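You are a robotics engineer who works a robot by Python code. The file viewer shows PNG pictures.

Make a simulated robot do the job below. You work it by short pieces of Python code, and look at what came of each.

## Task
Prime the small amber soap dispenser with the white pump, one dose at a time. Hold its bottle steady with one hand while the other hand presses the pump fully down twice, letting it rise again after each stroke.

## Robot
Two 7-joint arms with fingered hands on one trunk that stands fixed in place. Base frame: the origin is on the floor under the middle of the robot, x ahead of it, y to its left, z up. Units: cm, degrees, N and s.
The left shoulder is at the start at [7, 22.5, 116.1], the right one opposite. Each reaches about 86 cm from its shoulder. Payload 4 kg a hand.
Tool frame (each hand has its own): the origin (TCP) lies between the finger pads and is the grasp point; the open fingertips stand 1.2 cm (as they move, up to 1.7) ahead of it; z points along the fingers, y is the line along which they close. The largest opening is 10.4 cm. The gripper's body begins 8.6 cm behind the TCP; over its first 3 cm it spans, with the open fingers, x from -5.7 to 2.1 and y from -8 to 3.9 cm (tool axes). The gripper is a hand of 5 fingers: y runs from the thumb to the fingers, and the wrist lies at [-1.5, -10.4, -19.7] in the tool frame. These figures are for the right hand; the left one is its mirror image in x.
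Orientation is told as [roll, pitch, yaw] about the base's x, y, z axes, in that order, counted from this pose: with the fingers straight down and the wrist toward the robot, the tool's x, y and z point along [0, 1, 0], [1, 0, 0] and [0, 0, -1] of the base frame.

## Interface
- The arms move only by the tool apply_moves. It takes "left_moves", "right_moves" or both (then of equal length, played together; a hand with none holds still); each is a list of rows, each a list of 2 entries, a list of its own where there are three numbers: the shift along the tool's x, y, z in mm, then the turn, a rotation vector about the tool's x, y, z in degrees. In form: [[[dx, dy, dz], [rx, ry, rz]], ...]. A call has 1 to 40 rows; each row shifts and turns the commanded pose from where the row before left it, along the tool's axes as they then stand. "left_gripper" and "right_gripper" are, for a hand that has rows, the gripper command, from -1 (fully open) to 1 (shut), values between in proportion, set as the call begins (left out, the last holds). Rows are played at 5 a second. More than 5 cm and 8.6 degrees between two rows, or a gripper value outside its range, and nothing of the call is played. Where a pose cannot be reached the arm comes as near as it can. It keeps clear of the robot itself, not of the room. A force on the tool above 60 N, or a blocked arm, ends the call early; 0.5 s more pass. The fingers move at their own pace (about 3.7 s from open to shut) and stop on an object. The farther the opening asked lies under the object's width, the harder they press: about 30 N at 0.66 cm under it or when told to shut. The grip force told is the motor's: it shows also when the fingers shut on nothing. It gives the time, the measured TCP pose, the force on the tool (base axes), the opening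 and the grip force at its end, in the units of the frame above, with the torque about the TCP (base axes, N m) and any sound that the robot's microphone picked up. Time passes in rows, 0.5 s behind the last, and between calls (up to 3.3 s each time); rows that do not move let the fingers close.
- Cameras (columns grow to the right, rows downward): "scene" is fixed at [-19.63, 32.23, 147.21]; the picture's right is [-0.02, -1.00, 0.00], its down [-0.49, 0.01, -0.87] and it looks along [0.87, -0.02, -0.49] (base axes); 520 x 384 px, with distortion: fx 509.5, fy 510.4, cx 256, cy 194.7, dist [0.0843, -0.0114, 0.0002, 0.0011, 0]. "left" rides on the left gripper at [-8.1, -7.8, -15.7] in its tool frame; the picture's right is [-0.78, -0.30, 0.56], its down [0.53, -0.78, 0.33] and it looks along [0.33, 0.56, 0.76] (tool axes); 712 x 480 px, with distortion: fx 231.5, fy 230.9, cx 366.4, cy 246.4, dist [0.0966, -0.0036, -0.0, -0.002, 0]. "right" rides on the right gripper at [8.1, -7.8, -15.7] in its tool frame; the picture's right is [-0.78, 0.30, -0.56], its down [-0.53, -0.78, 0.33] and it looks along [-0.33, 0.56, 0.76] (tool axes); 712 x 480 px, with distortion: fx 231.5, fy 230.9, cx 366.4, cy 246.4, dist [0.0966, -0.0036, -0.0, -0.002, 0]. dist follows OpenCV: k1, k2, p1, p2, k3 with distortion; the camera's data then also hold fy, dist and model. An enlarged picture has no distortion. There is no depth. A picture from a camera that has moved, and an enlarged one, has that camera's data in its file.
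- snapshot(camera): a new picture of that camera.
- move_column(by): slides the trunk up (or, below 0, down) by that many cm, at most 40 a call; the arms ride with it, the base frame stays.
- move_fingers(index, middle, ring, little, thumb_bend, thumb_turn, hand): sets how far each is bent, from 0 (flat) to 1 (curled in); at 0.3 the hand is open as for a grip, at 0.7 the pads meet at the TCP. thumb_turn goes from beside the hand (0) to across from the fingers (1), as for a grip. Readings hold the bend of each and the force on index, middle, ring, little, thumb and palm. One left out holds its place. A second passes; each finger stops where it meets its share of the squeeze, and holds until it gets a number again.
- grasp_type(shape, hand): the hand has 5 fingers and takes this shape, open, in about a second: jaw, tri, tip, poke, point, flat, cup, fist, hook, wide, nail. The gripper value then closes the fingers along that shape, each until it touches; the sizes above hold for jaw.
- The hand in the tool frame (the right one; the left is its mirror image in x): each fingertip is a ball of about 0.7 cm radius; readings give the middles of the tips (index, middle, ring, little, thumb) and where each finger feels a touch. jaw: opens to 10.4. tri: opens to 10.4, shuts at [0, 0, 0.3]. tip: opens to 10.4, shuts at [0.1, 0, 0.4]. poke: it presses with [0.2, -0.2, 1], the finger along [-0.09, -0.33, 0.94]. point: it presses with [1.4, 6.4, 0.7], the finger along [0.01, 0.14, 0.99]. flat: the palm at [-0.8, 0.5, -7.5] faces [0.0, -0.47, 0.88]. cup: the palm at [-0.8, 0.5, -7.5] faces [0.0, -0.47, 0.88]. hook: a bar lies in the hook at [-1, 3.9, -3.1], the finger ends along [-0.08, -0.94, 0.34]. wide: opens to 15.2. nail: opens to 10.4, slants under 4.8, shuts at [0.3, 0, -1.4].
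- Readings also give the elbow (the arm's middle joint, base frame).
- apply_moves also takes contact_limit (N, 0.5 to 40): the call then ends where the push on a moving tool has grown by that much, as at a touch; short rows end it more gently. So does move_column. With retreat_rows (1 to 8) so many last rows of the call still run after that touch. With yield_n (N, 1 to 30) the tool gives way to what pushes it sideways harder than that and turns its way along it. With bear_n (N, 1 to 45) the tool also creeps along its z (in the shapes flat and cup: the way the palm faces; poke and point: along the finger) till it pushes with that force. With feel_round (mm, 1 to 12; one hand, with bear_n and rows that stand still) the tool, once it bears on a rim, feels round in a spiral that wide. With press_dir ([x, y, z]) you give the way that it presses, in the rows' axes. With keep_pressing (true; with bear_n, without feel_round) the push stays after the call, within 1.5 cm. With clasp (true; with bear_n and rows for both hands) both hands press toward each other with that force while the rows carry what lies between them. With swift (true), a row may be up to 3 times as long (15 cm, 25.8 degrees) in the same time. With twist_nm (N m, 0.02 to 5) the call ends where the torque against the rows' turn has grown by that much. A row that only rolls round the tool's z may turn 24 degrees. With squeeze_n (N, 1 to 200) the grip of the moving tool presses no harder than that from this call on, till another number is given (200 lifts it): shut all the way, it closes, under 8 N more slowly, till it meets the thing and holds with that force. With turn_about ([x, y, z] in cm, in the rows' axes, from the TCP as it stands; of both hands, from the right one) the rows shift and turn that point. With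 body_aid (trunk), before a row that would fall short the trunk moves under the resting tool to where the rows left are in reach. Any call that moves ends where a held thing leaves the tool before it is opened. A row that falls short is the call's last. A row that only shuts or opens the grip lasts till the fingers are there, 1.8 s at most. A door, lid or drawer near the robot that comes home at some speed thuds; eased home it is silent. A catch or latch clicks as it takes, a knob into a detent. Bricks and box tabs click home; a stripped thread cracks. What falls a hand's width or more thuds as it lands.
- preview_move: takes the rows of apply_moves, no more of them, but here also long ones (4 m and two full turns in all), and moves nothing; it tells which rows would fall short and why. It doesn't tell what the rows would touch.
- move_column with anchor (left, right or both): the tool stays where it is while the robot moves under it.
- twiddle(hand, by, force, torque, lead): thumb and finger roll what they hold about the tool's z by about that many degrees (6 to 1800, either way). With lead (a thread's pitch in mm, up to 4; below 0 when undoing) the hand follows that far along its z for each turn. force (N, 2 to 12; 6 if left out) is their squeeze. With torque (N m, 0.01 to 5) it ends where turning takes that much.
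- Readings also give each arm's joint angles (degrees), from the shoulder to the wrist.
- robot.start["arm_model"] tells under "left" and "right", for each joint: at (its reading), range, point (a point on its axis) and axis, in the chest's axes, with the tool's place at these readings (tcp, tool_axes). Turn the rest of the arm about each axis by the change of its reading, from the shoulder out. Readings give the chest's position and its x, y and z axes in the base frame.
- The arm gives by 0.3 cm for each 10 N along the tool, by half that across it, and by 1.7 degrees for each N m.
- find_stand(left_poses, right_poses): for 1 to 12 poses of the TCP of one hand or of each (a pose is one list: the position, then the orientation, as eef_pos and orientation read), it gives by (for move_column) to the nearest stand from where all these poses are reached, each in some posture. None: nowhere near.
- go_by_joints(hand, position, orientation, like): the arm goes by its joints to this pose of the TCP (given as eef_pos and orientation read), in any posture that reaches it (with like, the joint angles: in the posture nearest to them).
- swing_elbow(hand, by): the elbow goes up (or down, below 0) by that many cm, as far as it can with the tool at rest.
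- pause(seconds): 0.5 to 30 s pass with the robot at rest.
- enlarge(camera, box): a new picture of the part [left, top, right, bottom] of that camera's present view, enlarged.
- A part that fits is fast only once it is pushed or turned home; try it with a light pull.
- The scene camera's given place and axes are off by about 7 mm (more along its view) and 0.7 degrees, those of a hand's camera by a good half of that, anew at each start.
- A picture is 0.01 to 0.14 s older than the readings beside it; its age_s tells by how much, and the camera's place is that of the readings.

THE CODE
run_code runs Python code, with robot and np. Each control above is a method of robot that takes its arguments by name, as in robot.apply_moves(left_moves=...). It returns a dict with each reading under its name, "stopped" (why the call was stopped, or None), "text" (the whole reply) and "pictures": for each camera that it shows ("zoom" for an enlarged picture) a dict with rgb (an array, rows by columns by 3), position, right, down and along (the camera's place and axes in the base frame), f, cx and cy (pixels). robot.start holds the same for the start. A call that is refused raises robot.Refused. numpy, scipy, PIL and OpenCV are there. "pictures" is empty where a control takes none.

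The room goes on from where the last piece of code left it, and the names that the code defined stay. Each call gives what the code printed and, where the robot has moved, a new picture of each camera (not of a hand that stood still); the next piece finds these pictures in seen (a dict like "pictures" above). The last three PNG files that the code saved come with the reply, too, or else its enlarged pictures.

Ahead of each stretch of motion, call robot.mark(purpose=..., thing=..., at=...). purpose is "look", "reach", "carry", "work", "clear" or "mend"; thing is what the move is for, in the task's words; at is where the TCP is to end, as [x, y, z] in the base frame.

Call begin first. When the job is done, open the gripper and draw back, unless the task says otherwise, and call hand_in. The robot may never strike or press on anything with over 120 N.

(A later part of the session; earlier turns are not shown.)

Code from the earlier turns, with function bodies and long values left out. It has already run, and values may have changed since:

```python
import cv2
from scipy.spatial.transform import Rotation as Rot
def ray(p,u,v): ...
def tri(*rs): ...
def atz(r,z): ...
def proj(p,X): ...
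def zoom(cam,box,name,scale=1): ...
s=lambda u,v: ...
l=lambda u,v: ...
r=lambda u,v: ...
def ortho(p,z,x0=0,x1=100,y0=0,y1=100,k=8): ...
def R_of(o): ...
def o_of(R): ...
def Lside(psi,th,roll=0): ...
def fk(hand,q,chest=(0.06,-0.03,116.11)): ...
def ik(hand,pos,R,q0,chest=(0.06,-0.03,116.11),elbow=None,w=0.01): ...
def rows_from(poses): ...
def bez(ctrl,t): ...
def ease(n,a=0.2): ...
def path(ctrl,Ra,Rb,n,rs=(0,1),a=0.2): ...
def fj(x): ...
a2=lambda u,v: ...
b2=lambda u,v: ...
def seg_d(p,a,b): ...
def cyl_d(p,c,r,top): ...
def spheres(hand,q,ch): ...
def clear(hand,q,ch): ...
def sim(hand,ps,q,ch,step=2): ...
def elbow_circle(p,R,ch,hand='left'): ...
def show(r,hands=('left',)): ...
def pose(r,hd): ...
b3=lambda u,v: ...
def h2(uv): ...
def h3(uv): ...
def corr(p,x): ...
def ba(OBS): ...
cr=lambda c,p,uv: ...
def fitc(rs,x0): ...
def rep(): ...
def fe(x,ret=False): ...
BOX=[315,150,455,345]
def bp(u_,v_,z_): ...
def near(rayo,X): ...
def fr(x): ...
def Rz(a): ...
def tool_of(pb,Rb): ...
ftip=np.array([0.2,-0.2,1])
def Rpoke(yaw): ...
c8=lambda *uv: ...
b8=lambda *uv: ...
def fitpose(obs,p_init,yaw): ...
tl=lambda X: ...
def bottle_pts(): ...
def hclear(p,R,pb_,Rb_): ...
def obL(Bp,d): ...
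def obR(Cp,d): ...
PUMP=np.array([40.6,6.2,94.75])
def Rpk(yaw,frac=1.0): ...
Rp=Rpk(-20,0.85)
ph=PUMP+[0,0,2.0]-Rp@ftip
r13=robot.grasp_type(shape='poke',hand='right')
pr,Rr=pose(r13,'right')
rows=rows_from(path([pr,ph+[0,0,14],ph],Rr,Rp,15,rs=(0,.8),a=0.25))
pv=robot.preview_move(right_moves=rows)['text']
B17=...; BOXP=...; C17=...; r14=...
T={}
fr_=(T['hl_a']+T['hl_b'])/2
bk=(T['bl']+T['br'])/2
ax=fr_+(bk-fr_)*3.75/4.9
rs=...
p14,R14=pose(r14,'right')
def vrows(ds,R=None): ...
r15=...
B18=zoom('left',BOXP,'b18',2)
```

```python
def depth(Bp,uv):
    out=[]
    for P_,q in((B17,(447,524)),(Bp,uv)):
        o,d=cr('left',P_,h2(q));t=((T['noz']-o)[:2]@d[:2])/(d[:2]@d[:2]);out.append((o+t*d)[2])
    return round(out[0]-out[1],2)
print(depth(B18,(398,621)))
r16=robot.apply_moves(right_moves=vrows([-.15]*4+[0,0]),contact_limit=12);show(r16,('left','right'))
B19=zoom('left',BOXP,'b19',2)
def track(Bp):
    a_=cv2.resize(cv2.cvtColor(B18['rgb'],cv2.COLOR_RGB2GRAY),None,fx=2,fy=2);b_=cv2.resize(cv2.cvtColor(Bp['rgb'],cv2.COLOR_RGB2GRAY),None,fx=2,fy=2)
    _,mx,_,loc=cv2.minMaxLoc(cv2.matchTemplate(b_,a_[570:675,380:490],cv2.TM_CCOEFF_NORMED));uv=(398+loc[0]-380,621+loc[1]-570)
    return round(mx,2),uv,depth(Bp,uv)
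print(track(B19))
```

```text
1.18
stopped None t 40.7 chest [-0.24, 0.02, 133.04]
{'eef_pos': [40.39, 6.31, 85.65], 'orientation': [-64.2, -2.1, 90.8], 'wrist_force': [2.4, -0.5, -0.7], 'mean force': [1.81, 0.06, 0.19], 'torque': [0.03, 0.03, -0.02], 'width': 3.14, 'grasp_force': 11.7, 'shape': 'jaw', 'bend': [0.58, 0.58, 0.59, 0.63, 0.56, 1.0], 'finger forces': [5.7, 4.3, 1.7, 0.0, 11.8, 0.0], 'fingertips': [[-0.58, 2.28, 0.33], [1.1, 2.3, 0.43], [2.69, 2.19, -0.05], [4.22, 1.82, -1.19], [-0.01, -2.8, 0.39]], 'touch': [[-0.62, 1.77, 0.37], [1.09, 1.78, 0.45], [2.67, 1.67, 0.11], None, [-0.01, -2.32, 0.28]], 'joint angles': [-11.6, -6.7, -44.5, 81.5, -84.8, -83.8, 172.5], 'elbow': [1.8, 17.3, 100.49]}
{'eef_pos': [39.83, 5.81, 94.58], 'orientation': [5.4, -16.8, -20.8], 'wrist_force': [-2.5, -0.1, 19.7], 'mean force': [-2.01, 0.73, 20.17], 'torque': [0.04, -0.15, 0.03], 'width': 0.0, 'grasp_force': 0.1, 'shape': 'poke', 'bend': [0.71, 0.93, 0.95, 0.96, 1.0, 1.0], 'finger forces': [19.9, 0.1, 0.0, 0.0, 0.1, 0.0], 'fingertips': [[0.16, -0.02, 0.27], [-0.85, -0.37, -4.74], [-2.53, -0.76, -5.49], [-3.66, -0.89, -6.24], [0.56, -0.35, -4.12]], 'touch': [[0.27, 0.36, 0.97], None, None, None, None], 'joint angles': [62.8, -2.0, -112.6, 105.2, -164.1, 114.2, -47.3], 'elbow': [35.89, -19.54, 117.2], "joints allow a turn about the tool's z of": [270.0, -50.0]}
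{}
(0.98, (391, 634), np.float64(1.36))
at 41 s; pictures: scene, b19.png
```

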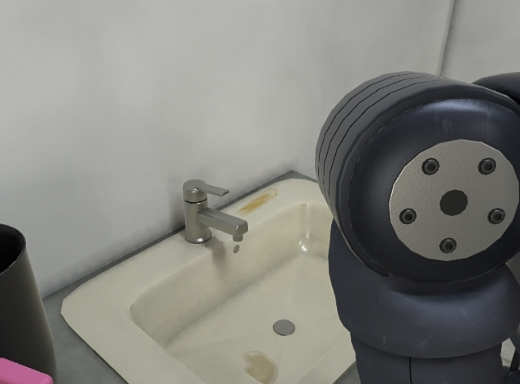

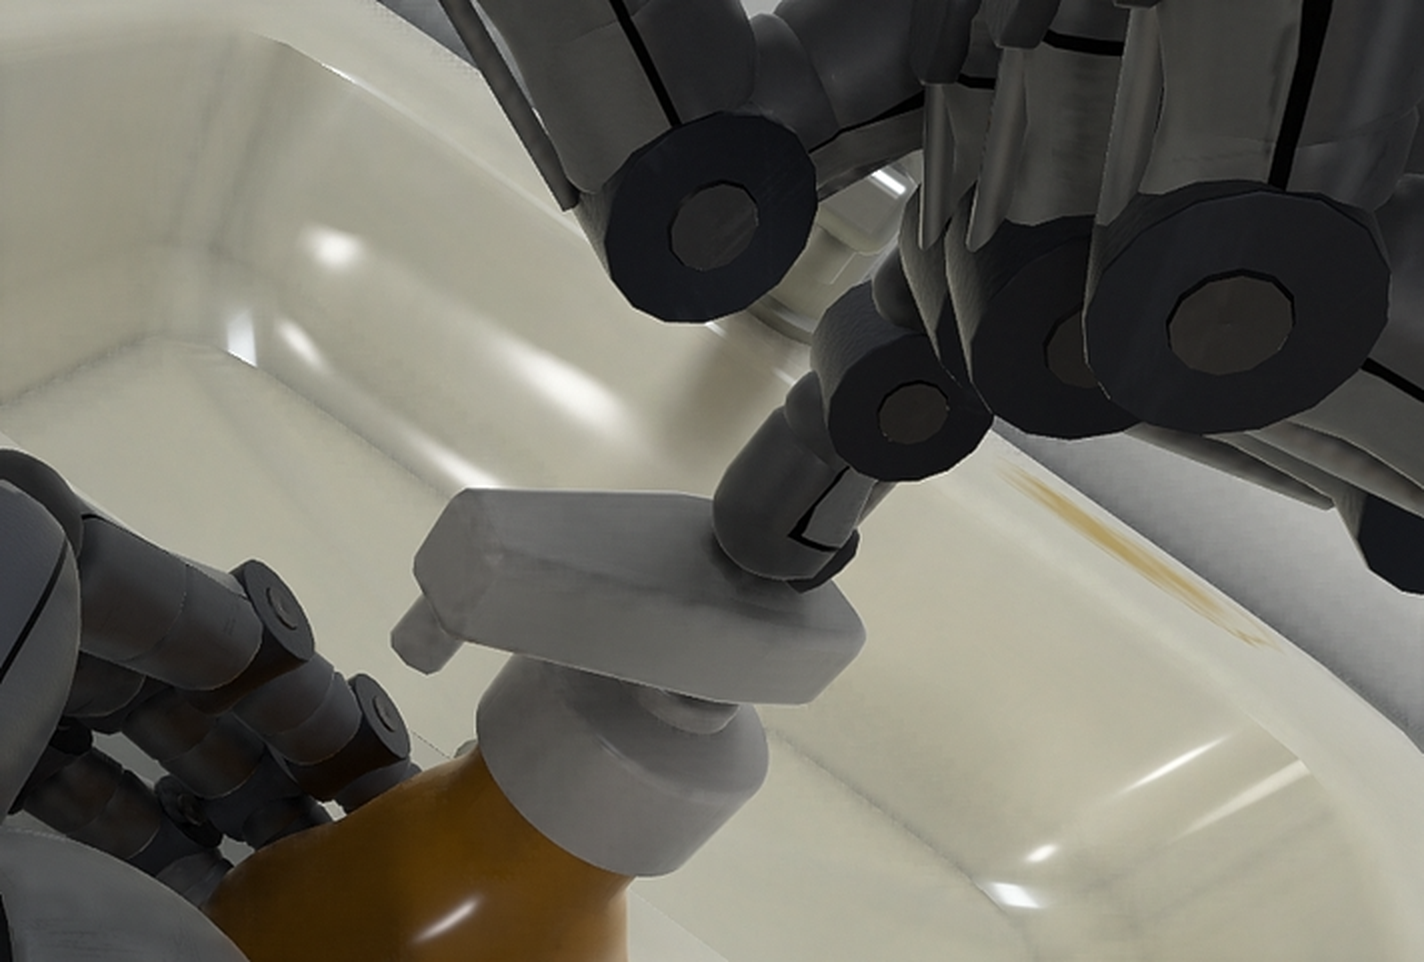

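```python
r17=robot.apply_moves(right_moves=vrows([[.03,.03,-.13]]*2),contact_limit=10);show(r17,('right',))
B20=zoom('left',BOXP,'b20',1);tk=track(B20);print(tk)
if tk[2]<1.40:
    r18=robot.apply_moves(right_moves=vrows([.4,.6,.6,.6,.6,.4]));show(r18,('left','right'))
    B21=zoom('left',BOXP,'b21',2)
```

```text
stopped None t 41.4 chest [-0.26, -0.03, 133.09]
{'eef_pos': [39.84, 5.83, 94.58], 'orientation': [5.4, -17.0, -20.8], 'wrist_force': [-4.0, -1.0, 26.5], 'torque': [0.03, -0.16, 0.01], 'width': 0.0, 'grasp_force': 0.0, 'shape': 'poke', 'bend': [0.71, 0.93, 0.95, 0.96, 1.0, 1.0], 'finger forces': [26.4, 0.0, 0.1, 0.0, 0.0, 0.0], 'fingertips': [[0.16, -0.02, 0.27], [-0.85, -0.37, -4.74], [-2.53, -0.76, -5.49], [-3.66, -0.89, -6.24], [0.56, -0.35, -4.12]], 'touch': [[0.22, 0.51, 1.01], None, None, None, None], 'joint angles': [62.8, -2.1, -112.7, 105.0, -164.2, 114.2, -47.3], 'elbow': [35.89, -19.54, 117.2], "joints allow a turn about the tool's z of": [270.0, -50.0]}
{}
(0.99, (393, 633), np.float64(1.33))
stopped None t 43.0 chest [-0.03, 0.09, 133.16]
{'eef_pos': [40.41, 6.3, 85.66], 'orientation': [-64.1, -2.0, 90.8], 'wrist_force': [-0.4, 1.2, -0.4], 'torque': [0.02, 0.0, 0.02], 'width': 3.12, 'grasp_force': 11.6, 'shape': 'jaw', 'bend': [0.58, 0.58, 0.58, 0.63, 0.56, 1.0], 'finger forces': [5.9, 4.7, 1.2, 0.1, 11.7, 0.0], 'fingertips': [[-0.58, 2.28, 0.33], [1.1, 2.3, 0.43], [2.72, 2.25, 0.1], [4.22, 1.82, -1.19], [-0.01, -2.8, 0.39]], 'touch': [[-0.63, 1.75, 0.3], [1.1, 1.82, 0.45], [2.67, 1.67, 0.09], None, [0.1, -2.28, 0.33]], 'joint angles': [-11.7, -6.6, -44.6, 81.7, -84.8, -83.8, 172.5], 'elbow': [1.6, 17.34, 100.82]}
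{'eef_pos': [40.06, 5.87, 96.51], 'orientation': [4.8, -16.2, -20.6], 'wrist_force': [0.4, 0.1, 0.1], 'torque': [0.0, 0.0, 0.0], 'width': 0.0, 'grasp_force': 0.0, 'shape': 'poke', 'bend': [0.71, 0.93, 0.95, 0.96, 1.0, 1.0], 'finger forces': [0.0, 0.0, 0.0, 0.1, 0.0, 0.0], 'fingertips': [[0.2, 0.11, 0.28], [-0.85, -0.37, -4.74], [-2.53, -0.76, -5.49], [-3.66, -0.89, -6.24], [0.56, -0.35, -4.12]], 'joint angles': [67.0, -2.5, -112.3, 107.6, -158.9, 115.1, -46.0], 'elbow': [36.71, -19.13, 119.46], "joints allow a turn about the tool's z of": [270.0, -60.0]}
{}
at 43 s; pictures: scene, right, b20.png, b21.png
```

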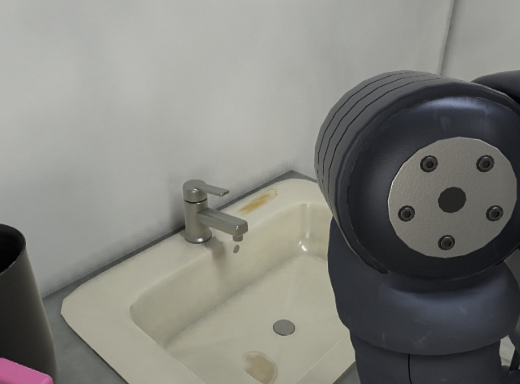

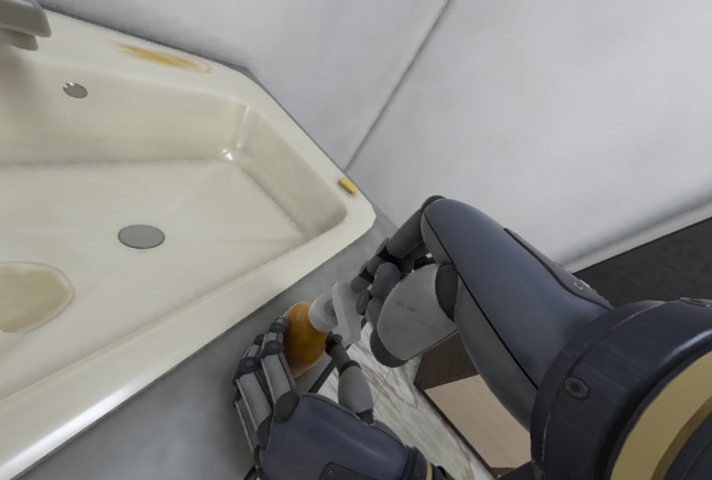

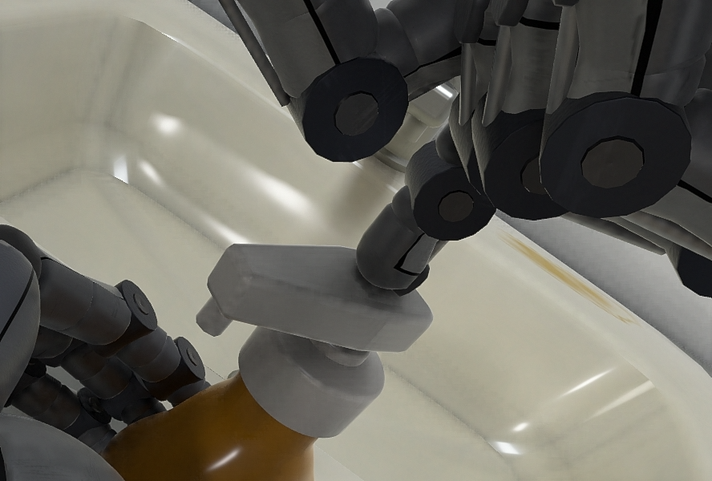

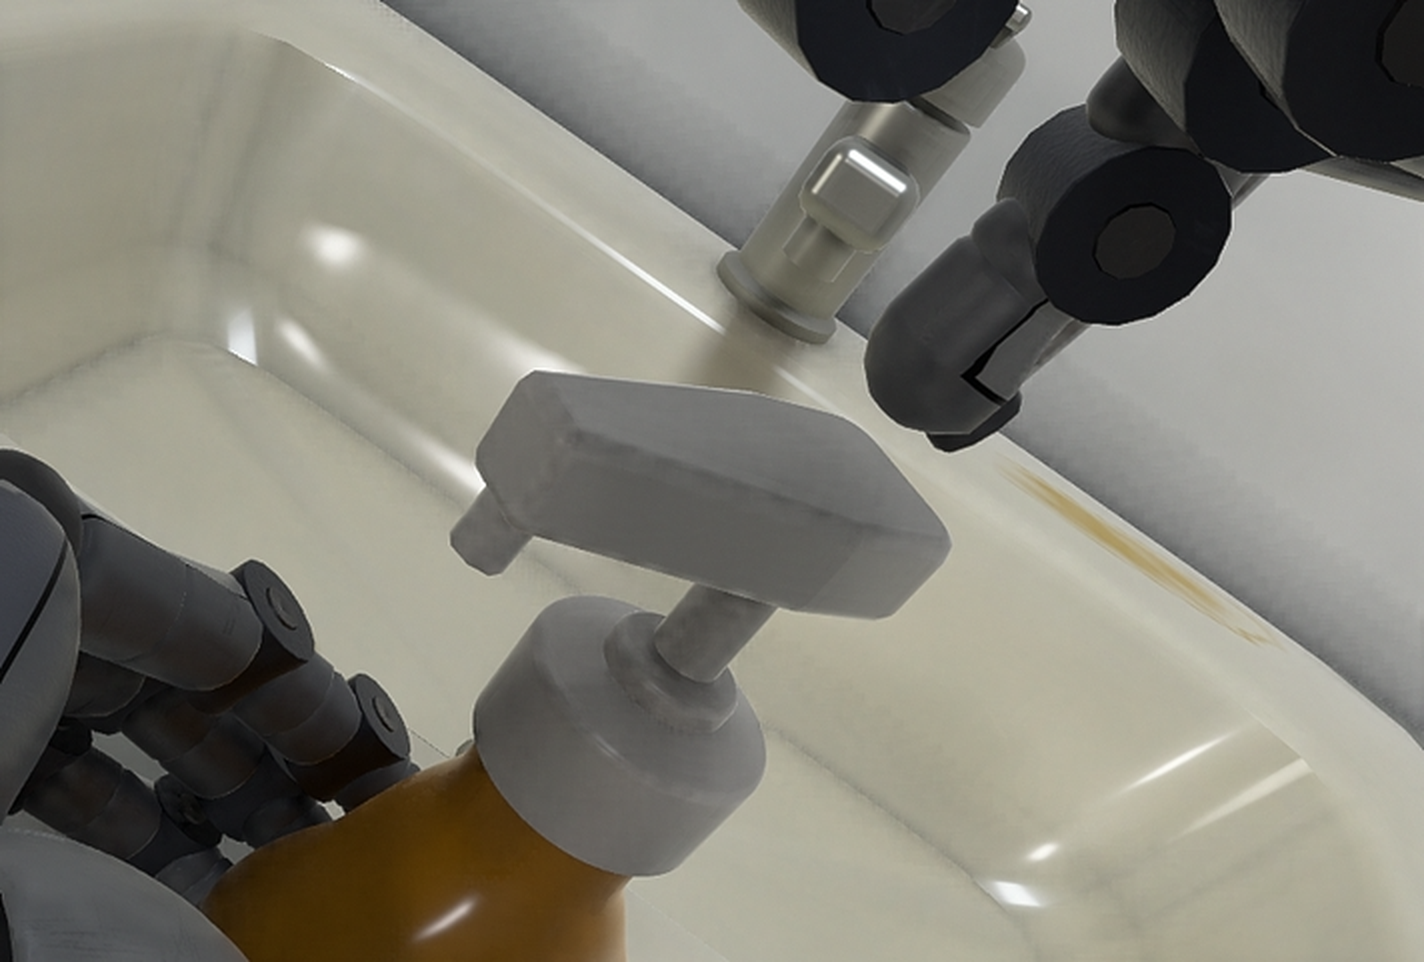

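```python
robot.mark(purpose='work',thing='white pump of the soap dispenser',at=[39.9,5.9,94.6])
r19=robot.apply_moves(right_moves=vrows([[0,.08,-.4],-.45,-.45,-.45,-.4,-.35,-.25,-.2,-.15,0]),contact_limit=32);show(r19,('left','right'))
B22=zoom('left',BOXP,'b22',1);tk=track(B22);print(tk)
if tk[2]>1.30 and r19['right_finger forces'][0]>19:
    r20=robot.apply_moves(right_moves=vrows([.4,.6,.6,.6,.7,.8]));show(r20,('left','right'))
    B23=zoom('left',BOXP,'b23',2)
    C23=zoom('right',[250,260,390,400],'c23',2)
```

```text
stopped None t 45.5 chest [-0.19, -0.11, 132.96]
{'eef_pos': [40.38, 6.31, 85.66], 'orientation': [-64.1, -2.0, 90.8], 'wrist_force': [2.3, 0.5, 0.6], 'torque': [-0.02, 0.0, 0.08], 'width': 3.07, 'grasp_force': 11.8, 'shape': 'jaw', 'bend': [0.58, 0.58, 0.58, 0.63, 0.56, 1.0], 'finger forces': [6.2, 4.8, 1.2, 0.0, 11.2, 0.1], 'fingertips': [[-0.58, 2.28, 0.33], [1.1, 2.3, 0.43], [2.67, 2.32, 0.06], [4.22, 1.82, -1.19], [-0.01, -2.8, 0.39]], 'touch': [[-0.56, 1.76, 0.36], [1.13, 1.87, 0.43], [2.66, 1.65, 0.13], None, [0.2, -2.31, 0.37]], 'joint angles': [-11.5, -6.6, -44.5, 81.5, -84.8, -83.7, 172.5], 'elbow': [1.68, 17.6, 100.69]}
{'eef_pos': [40.0, 5.88, 94.61], 'orientation': [5.5, -17.1, -21.0], 'wrist_force': [-2.6, -2.6, 26.5], 'torque': [0.02, -0.18, -0.01], 'width': 0.0, 'grasp_force': 0.0, 'shape': 'poke', 'bend': [0.71, 0.93, 0.95, 0.96, 1.0, 1.0], 'finger forces': [26.3, 0.1, 0.0, 0.0, 0.0, 0.1], 'fingertips': [[0.21, 0.13, 0.29], [-0.85, -0.37, -4.74], [-2.53, -0.76, -5.49], [-3.66, -0.89, -6.24], [0.56, -0.35, -4.12]], 'touch': [[0.24, 0.33, 1.14], None, None, None, None], 'joint angles': [62.2, -2.0, -112.1, 104.7, -164.9, 114.4, -47.9], 'elbow': [35.71, -19.69, 116.93], "joints allow a turn about the tool's z of": [270.0, -50.0]}
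{}
(0.99, (389, 630), np.float64(1.36))
stopped None t 47.2 chest [-0.04, -0.03, 133.16]
{'eef_pos': [40.41, 6.3, 85.66], 'orientation': [-64.1, -2.0, 90.8], 'wrist_force': [-0.2, 0.8, -0.5], 'torque': [0.02, 0.02, -0.01], 'width': 3.1, 'grasp_force': 11.6, 'shape': 'jaw', 'bend': [0.58, 0.58, 0.58, 0.63, 0.56, 1.0], 'finger forces': [6.0, 4.9, 1.3, 0.0, 12.0, 0.0], 'fingertips': [[-0.58, 2.28, 0.33], [1.1, 2.3, 0.43], [2.67, 2.32, 0.06], [4.22, 1.82, -1.19], [-0.01, -2.8, 0.39]], 'touch': [[-0.63, 1.76, 0.49], [1.07, 1.8, 0.43], [2.71, 1.74, 0.13], None, [0.09, -2.26, 0.32]], 'joint angles': [-11.7, -6.6, -44.6, 81.6, -84.9, -83.8, 172.5], 'elbow': [1.68, 17.17, 100.99]}
{'eef_pos': [40.07, 5.93, 97.07], 'orientation': [4.8, -16.2, -20.6], 'wrist_force': [0.0, -1.0, -0.5], 'torque': [-0.02, -0.01, 0.01], 'width': 0.0, 'grasp_force': 0.1, 'shape': 'poke', 'bend': [0.71, 0.93, 0.95, 0.96, 1.0, 1.0], 'finger forces': [0.1, 0.1, 0.0, 0.0, 0.0, 0.0], 'fingertips': [[0.14, -0.13, 0.34], [-0.85, -0.37, -4.74], [-2.53, -0.76, -5.49], [-3.66, -0.89, -6.24], [0.56, -0.35, -4.12]], 'joint angles': [68.6, -3.2, -112.7, 108.0, -156.8, 115.1, -44.7], 'elbow': [37.24, -18.9, 120.36], "joints allow a turn about the tool's z of": [270.0, -60.0]}
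{}
at 47 s; pictures: scene, right, b22.png, b23.png, c23.png
```

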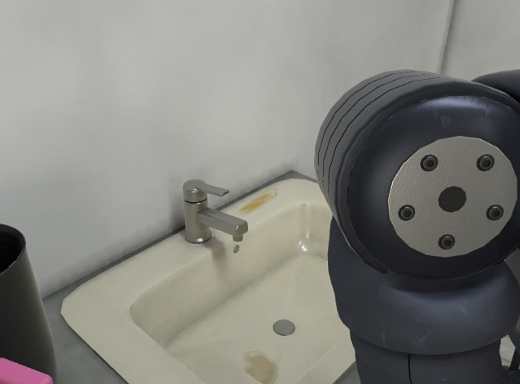

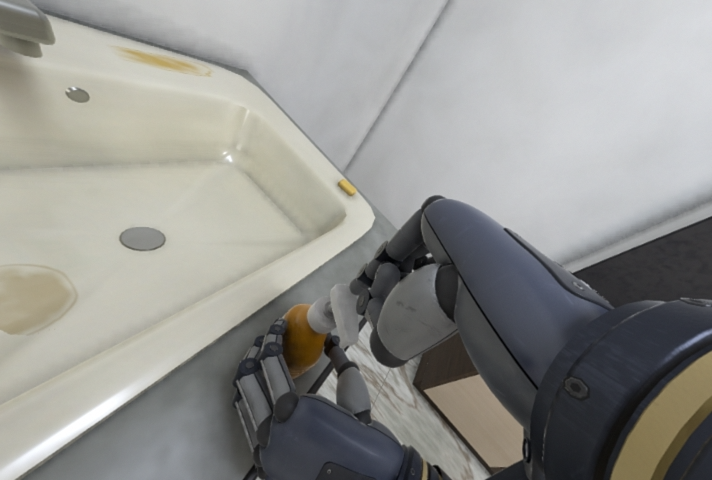

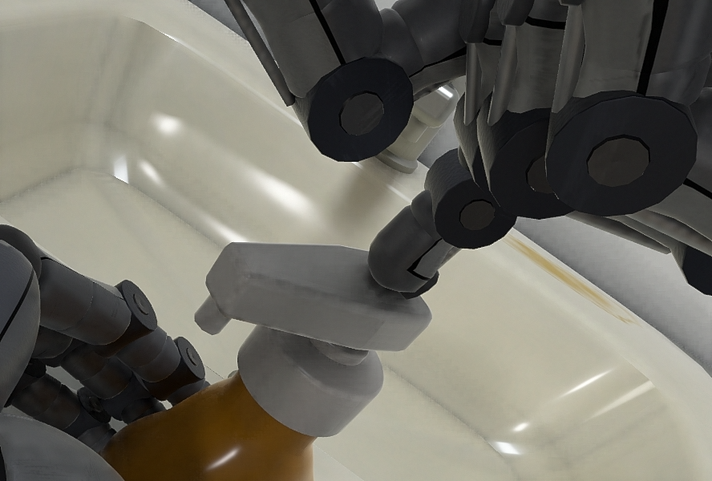

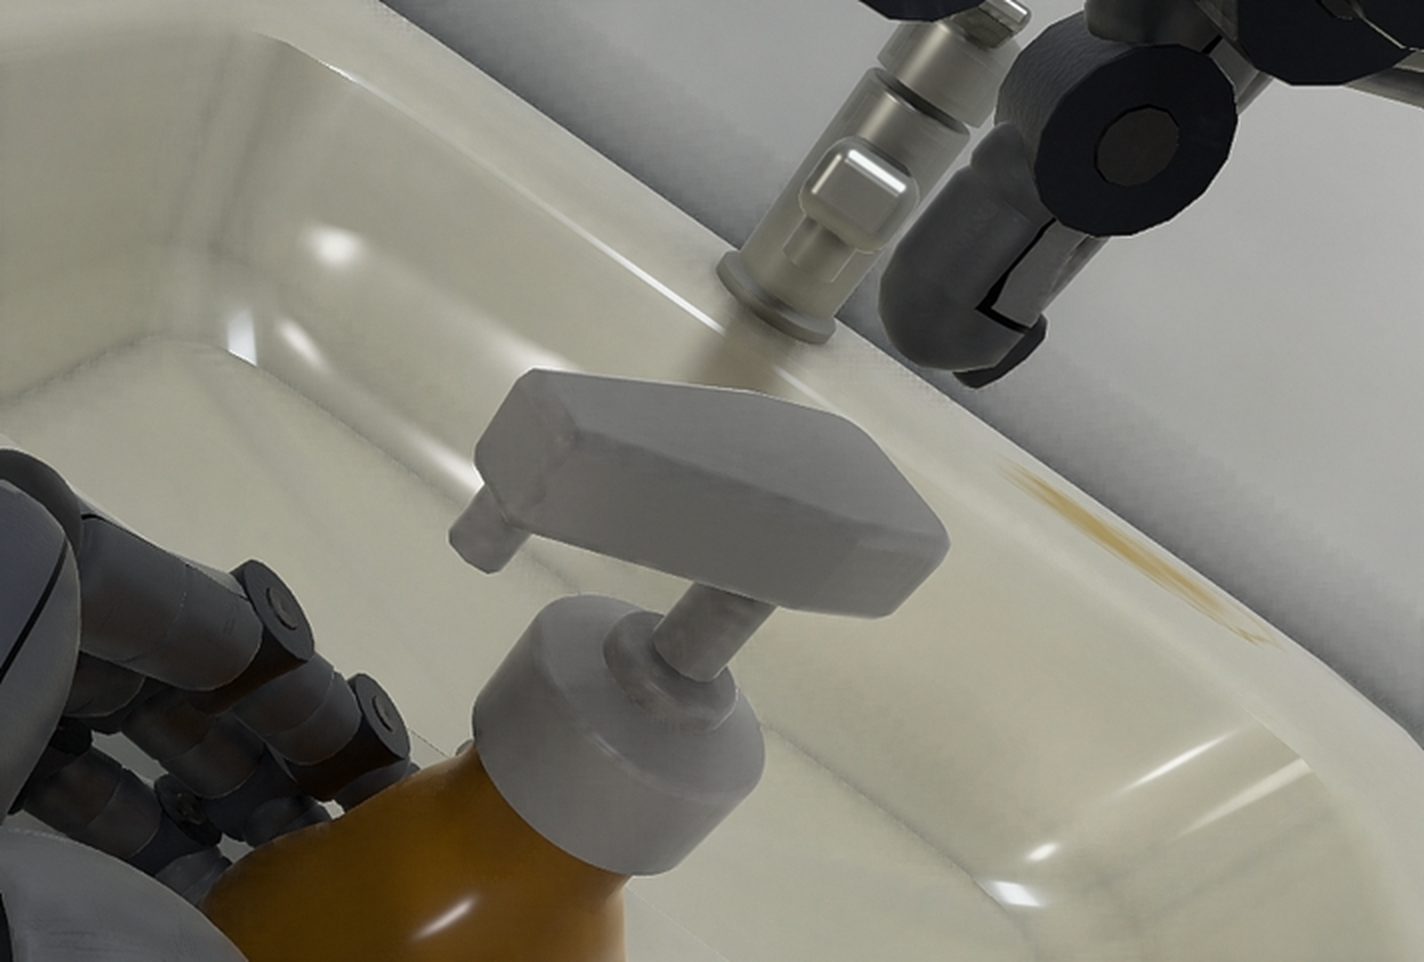

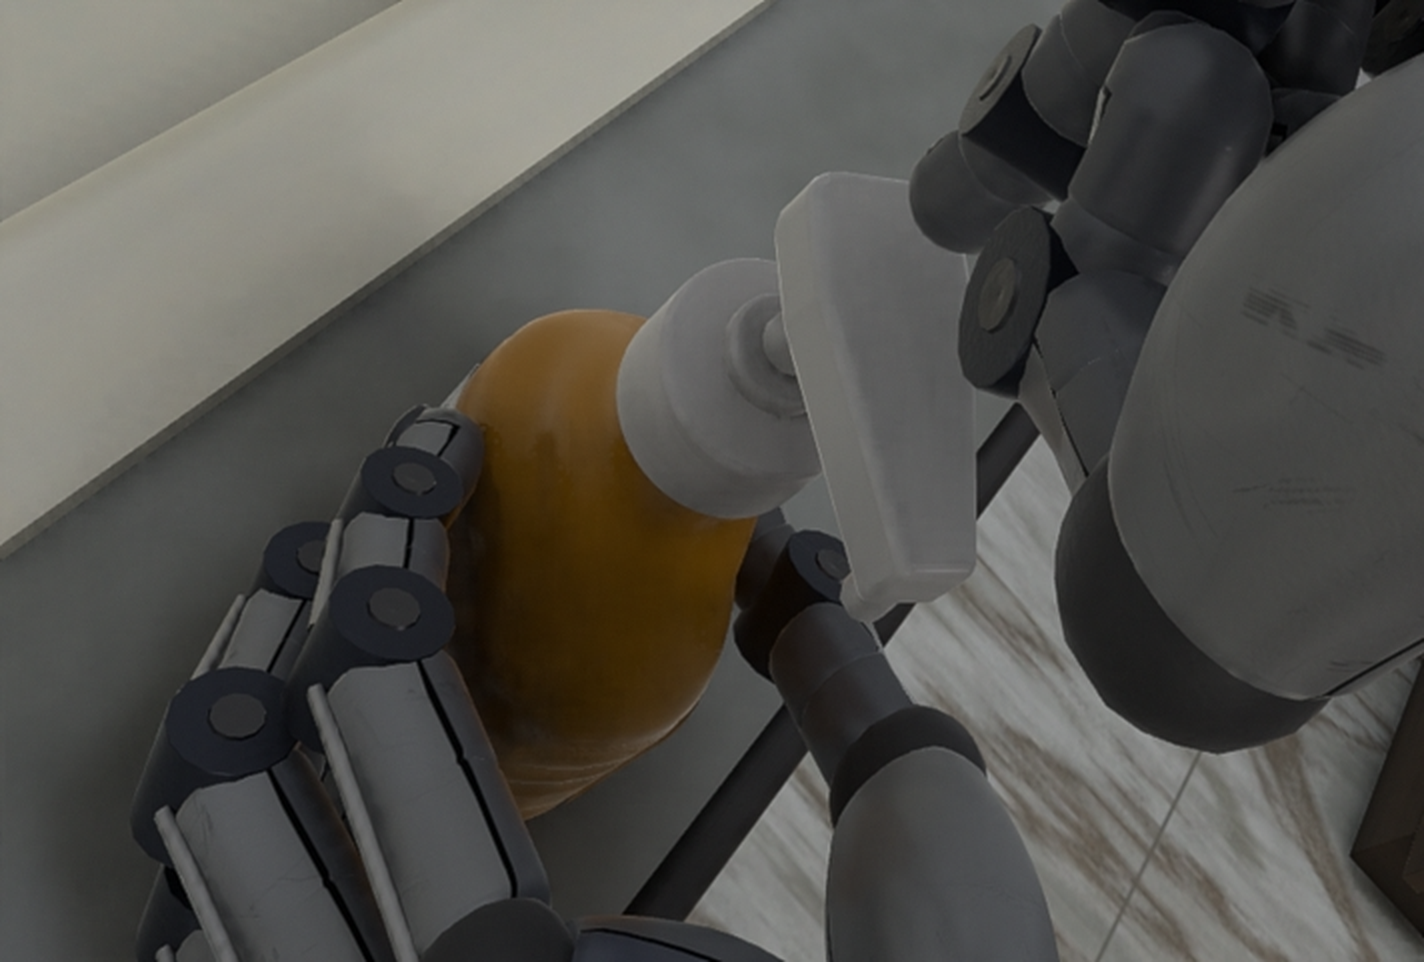

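```python
pr,Rr=pose(r20,'right');end=np.array([43.6,3,121.])
robot.mark(purpose='clear',thing='white pump of the soap dispenser',at=end.tolist())
rows=rows_from(path([pr,pr+[0,0,10],end],Rr,R_of([0,0,0]),10,a=0.25))
pv=robot.preview_move(right_moves=rows)['text'];print(pv)
assert pv.startswith('every row')
r21=robot.apply_moves(right_moves=rows);print(r21['stopped'])
r22=robot.grasp_type(shape='jaw',hand='right');show(r22,('right',))
pl,Rl=pose(r22,'left');pbn=np.array([40.38,6.08,81.4]);Rbn=Rz(3.5)
T_R=Rl.T@Rbn;T_p=Rl.T@(pbn-pl)
HOME=np.array([50.45,56.2,82.3])
up=pbn+[0,0,2.0]
bps=path([up,up+[0.5,2,5],HOME+[-0.5,-3,7],HOME+[0,0,.6]],Rbn,Rz(43.2),24,rs=(0.15,0.92),a=0.25)
lift=[tool_of(pbn+[0,0,z],Rbn) for z in (0,.3,.8,1.4,2.0)]
cps=[tool_of(*b) for b in bps]
pv=robot.preview_move(left_moves=rows_from(lift+cps[1:]))['text'];print(pv)
print(max(np.linalg.norm(x[0]) for x in rows_from(cps)))
sim('left',cps,r22['left_joint angles'],np.array(r22['chest position']))
assert pv.startswith('every row')
robot.mark(purpose='carry',thing='amber soap dispenser',at=tool_of(HOME,Rz(43.2))[0].round(1).tolist())
r23=robot.apply_moves(left_moves=rows_from(lift));show(r23)
B24=zoom('left',BOX,'b24',2)
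```

```text
every row is in reach
right fingertips at the last pose, as now bent (base frame): [[43.4, 3.3, 120.8], [43.1, 2.2, 125.8], [42.8, 0.6, 126.6], [42.6, -0.6, 127.3], [43.1, 3.7, 125.2]]
None
stopped None t 50.4 chest [0.01, -0.08, 133.4]
{'eef_pos': [43.4, 3.18, 121.14], 'orientation': [0.0, 0.3, 0.0], 'wrist_force': [-0.5, 0.1, 0.4], 'torque': [0.02, -0.03, -0.01], 'width': 9.17, 'grasp_force': 0.0, 'shape': 'jaw', 'bend': [0.34, 0.36, 0.34, 0.4, 0.36, 0.99], 'finger forces': [0.1, 0.1, 0.0, 0.0, 0.1, 0.0], 'fingertips': [[0.4, 5.1, 0.44], [-1.09, 5.08, 0.36], [-2.71, 5.35, 0.12], [-4.32, 4.76, -1.51], [0.05, -5.59, 0.27]], 'joint angles': [105.0, 14.6, -89.0, 118.0, -110.7, 95.9, -78.0], 'elbow': [38.39, -29.03, 141.77]}
{}
every row is in reach
left fingertips at the last pose, as now bent (base frame): [[49.3, 58.5, 87.7], [48.8, 58.1, 86.2], [48.0, 57.4, 84.9], [46.9, 55.9, 84.1], [52.4, 54.5, 87.0]]
40.34427224872821
[40.  6. 88.] [-13.  -6. -45.  86. -85. -84. 169.] 0.0 el [  1.  17. 101.] [39.8, 26.8, 50.6, -0.2, 39.3, 29.1]
[40.  6. 88.] [-13.  -6. -45.  86. -85. -84. 169.] 0.0 el [  1.  17. 101.] [39.8, 26.7, 50.4, 0.1, 39.1, 29.0]
[41.  7. 89.] [-13.  -5. -44.  89. -84. -84. 167.] 0.0 el [  1.  18. 101.] [39.6, 26.4, 49.6, 0.9, 38.1, 28.0]
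[41. 10. 90.] [-14.  -2. -42.  95. -82. -83. 164.] 0.0 el [  0.  20. 101.] [39.0, 25.4, 47.0, 2.0, 35.0, 25.5]
[42. 16. 91.] [-14.   0. -36.  99. -79. -83. 162.] 0.0 el [  1.  21. 101.] [35.8, 24.4, 42.7, 3.0, 29.4, 22.0]
[44. 23. 91.] [-13.   4. -29. 102. -74. -83. 160.] 0.0 el [  1.  24. 101.] [29.4, 22.4, 37.1, 3.6, 22.3, 18.8]
[45. 31. 92.] [-11.   8. -21. 103. -67. -82. 160.] 0.0 el [  3.  26. 101.] [22.5, 19.8, 31.0, 3.9, 14.6, 15.9]
[47. 39. 92.] [ -8.  12. -13.  99. -61. -80. 160.] 0.0 el [  5.  29. 101.] [16.1, 16.5, 24.9, 3.7, 7.0, 12.1]
[48. 46. 91.] [ -3.  15.  -7.  92. -56. -78. 161.] 0.0 el [  7.  31. 101.] [10.9, 13.3, 19.4, 3.1, 0.5, 11.9]
[49. 52. 90.] [  2.  17.  -3.  82. -54. -76. 164.] 0.0 el [ 10.  32. 102.] [7.5, 11.0, 15.0, 1.9, -1.5, 14.4]
[50. 55. 88.] [  7.  18.  -2.  73. -55. -75. 167.] 0.0 el [ 13.  32. 102.] [6.0, 10.2, 12.7, 0.6, 0.6, 13.5]
[50. 56. 88.] [  8.  18.  -2.  69. -55. -73. 169.] 0.0 el [ 14.  33. 103.] [5.6, 9.7, 11.8, -0.3, 0.3, 13.4]
[50. 56. 87.] [  9.  18.  -2.  68. -55. -72. 170.] 0.0 el [ 14.  33. 103.] [5.5, 9.6, 11.6, -0.7, 0.3, 13.4]
stopped None t 51.8 chest [0.06, 0.01, 133.14]
{'eef_pos': [40.45, 6.45, 87.75], 'orientation': [-64.1, -2.0, 90.8], 'wrist_force': [-0.1, 0.5, -1.9], 'torque': [0.02, 0.02, 0.01], 'width': 3.1, 'grasp_force': 12.5, 'shape': 'jaw', 'bend': [0.58, 0.58, 0.59, 0.63, 0.56, 1.0], 'finger forces': [6.1, 4.4, 2.0, 0.1, 12.3, 0.0], 'fingertips': [[-0.58, 2.28, 0.33], [1.1, 2.3, 0.43], [2.72, 2.23, 0.14], [4.22, 1.82, -1.19], [-0.01, -2.8, 0.39]], 'touch': [[-0.62, 1.8, 0.38], [1.11, 1.8, 0.42], [2.75, 1.74, 0.05], None, [-0.05, -2.34, 0.24]], 'joint angles': [-9.0, -3.0, -50.2, 86.3, -79.5, -89.7, 169.5], 'elbow': [3.04, 19.17, 100.7], "joints allow a turn about the tool's z of": [360.0, 0.0]}
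{}
at 52 s; pictures: scene, right, left, b24.png
```

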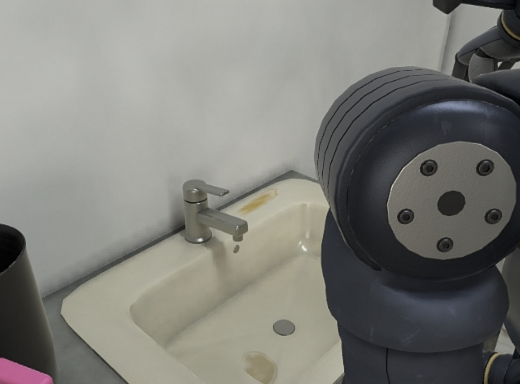

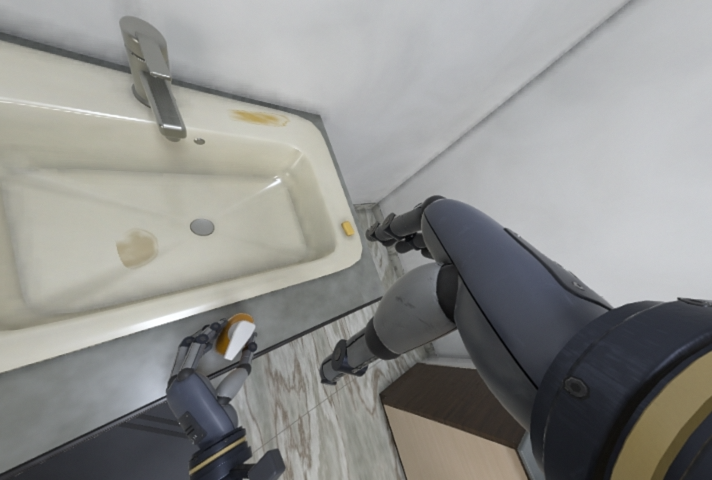

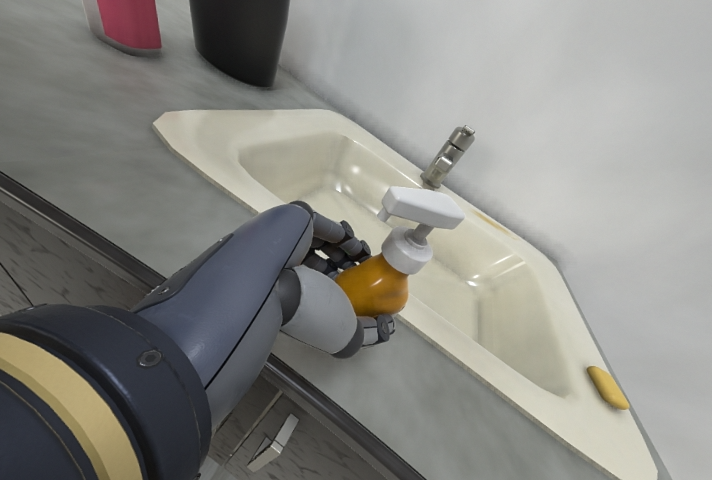

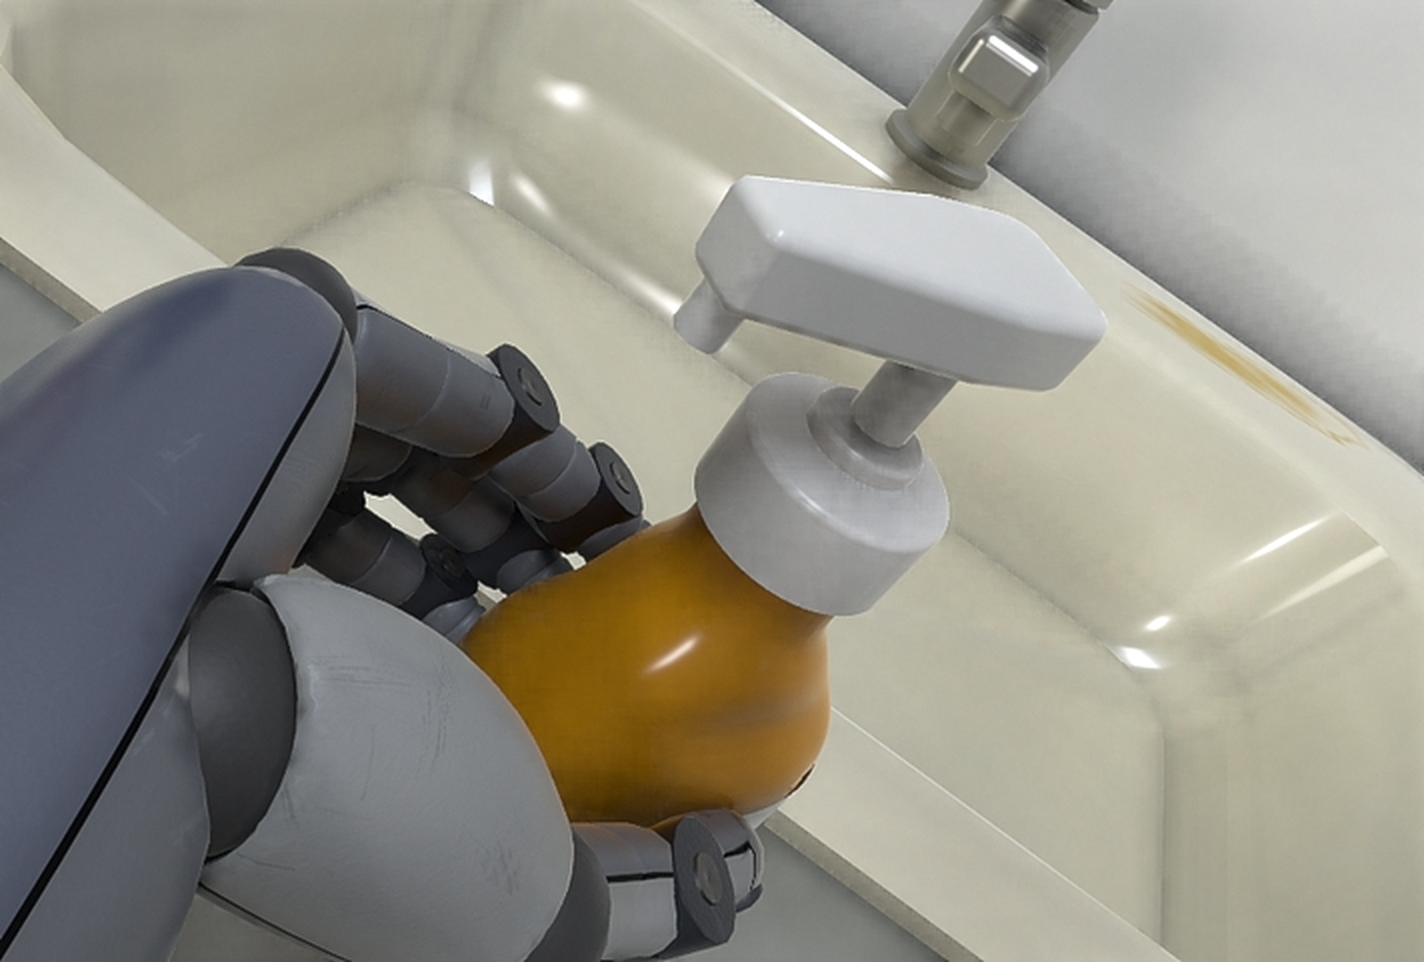

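```python
rows=rows_from(cps)
pv=robot.preview_move(left_moves=rows)['text'];assert pv.startswith('every row'),pv
r24=robot.apply_moves(left_moves=rows);show(r24)
B25=zoom('left',BOX,'b25',2)
A25=zoom('scene',[65,240,185,345],'a25',2)
p,R=pose(r24,'left');print(p+R@T_p,Rot.from_matrix(R@T_R).as_euler('xyz',degrees=True))
```

```text
stopped None t 56.9 chest [0.07, -0.11, 133.06]
{'eef_pos': [50.37, 56.37, 87.16], 'orientation': [-64.3, -2.0, 130.6], 'wrist_force': [-1.2, -0.2, -2.4], 'torque': [0.0, -0.03, -0.02], 'width': 3.1, 'grasp_force': 11.9, 'shape': 'jaw', 'bend': [0.58, 0.58, 0.58, 0.63, 0.56, 1.0], 'finger forces': [5.7, 5.2, 1.7, 0.0, 12.7, 0.0], 'fingertips': [[-0.58, 2.28, 0.33], [1.1, 2.3, 0.43], [2.68, 2.29, 0.13], [4.22, 1.82, -1.19], [0.1, -2.8, 0.29]], 'touch': [[-0.63, 1.84, 0.38], [1.1, 1.75, 0.42], [2.62, 1.73, 0.08], None, [0.06, -2.25, 0.33]], 'joint angles': [8.8, 22.7, -8.2, 68.9, -49.2, -76.4, 172.4], 'elbow': [13.43, 34.96, 103.54], "joints allow a turn about the tool's z of": [200.0, -220.0]}
{}
[50.48645236 56.17141235 82.90011716] [-0.11398505 -0.29477506 43.2895617 ]
at 57 s; pictures: scene, left, b25.png, a25.png
```

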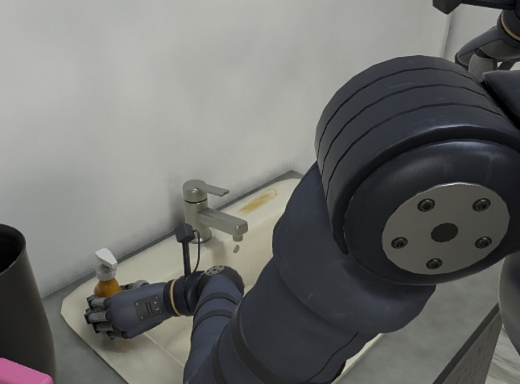

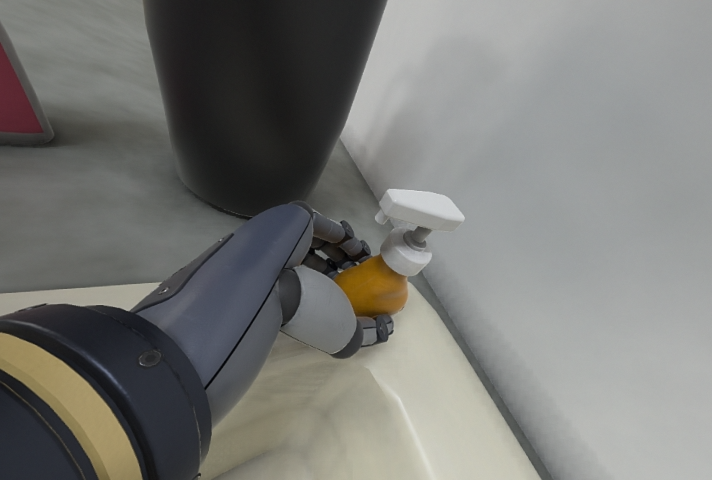

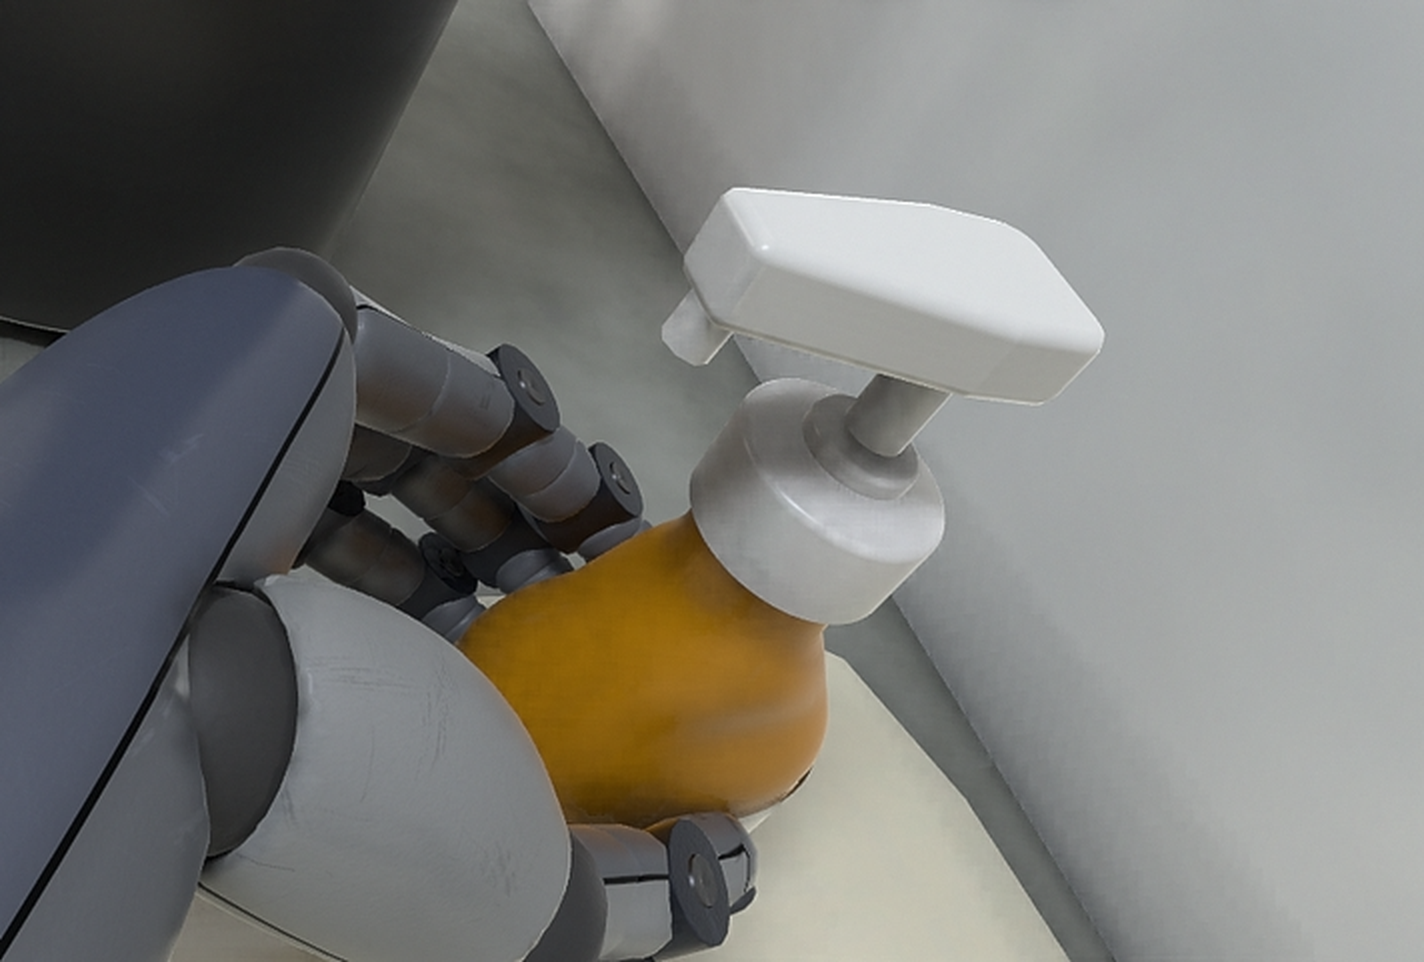

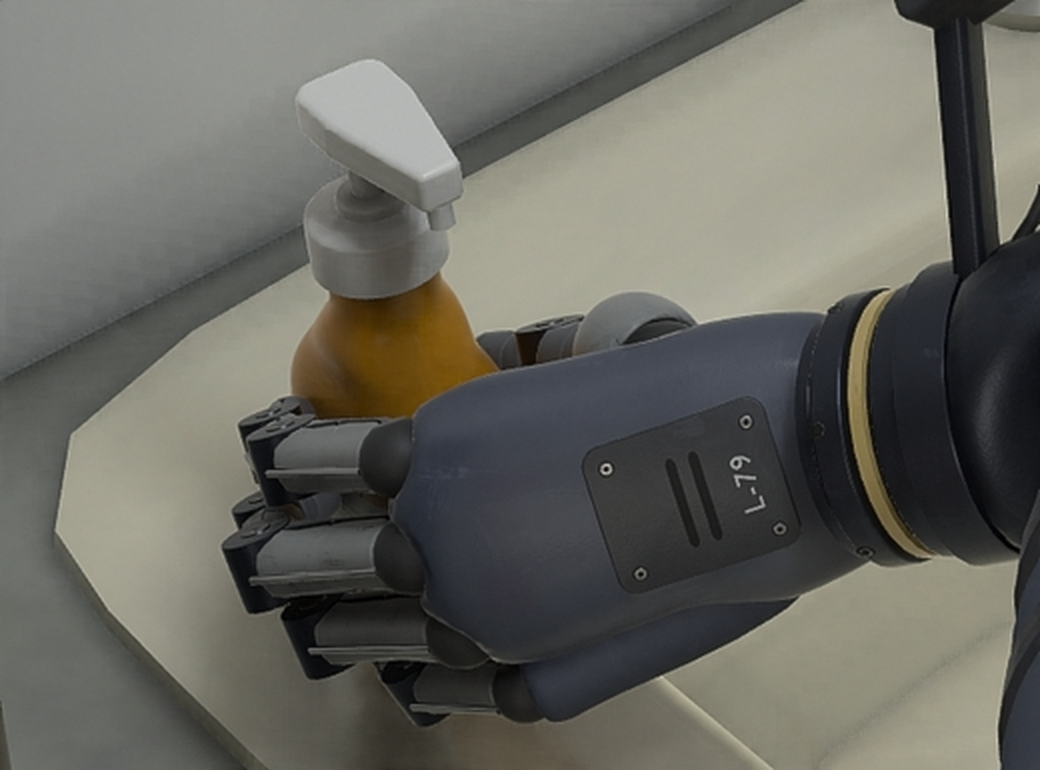

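```python
Rl2=cps[-1][1]
r25=robot.apply_moves(left_moves=vrows([-.2,-.15,-.12,-.1,-.08,0,0],Rl2),contact_limit=4);show(r25)
A26=zoom('scene',[65,240,185,345],'a26',2)
```

```text
stopped None t 58.5 chest [0.07, -0.09, 133.07]
{'eef_pos': [50.45, 56.44, 86.57], 'orientation': [-64.3, -2.0, 130.6], 'wrist_force': [0.4, 0.0, -1.6], 'mean force': [-0.02, 0.64, -2.15], 'torque': [-0.01, -0.01, 0.02], 'width': 3.19, 'grasp_force': 12.1, 'shape': 'jaw', 'bend': [0.58, 0.59, 0.59, 0.63, 0.55, 1.0], 'finger forces': [5.3, 4.7, 2.0, 0.0, 12.1, 0.0], 'fingertips': [[-0.59, 2.19, 0.37], [1.19, 2.19, 0.36], [2.76, 2.23, 0.2], [4.22, 1.82, -1.19], [0.1, -2.8, 0.29]], 'touch': [[-0.65, 1.85, 0.46], [1.22, 1.69, 0.48], [2.71, 1.74, 0.09], None, [0.05, -2.35, 0.29]], 'joint angles': [9.1, 21.4, -6.9, 67.3, -51.0, -74.9, 172.8], 'elbow': [14.01, 34.27, 103.07], "joints allow a turn about the tool's z of": [200.0, -220.0]}
{}
at 59 s; pictures: scene, left, a26.png
```

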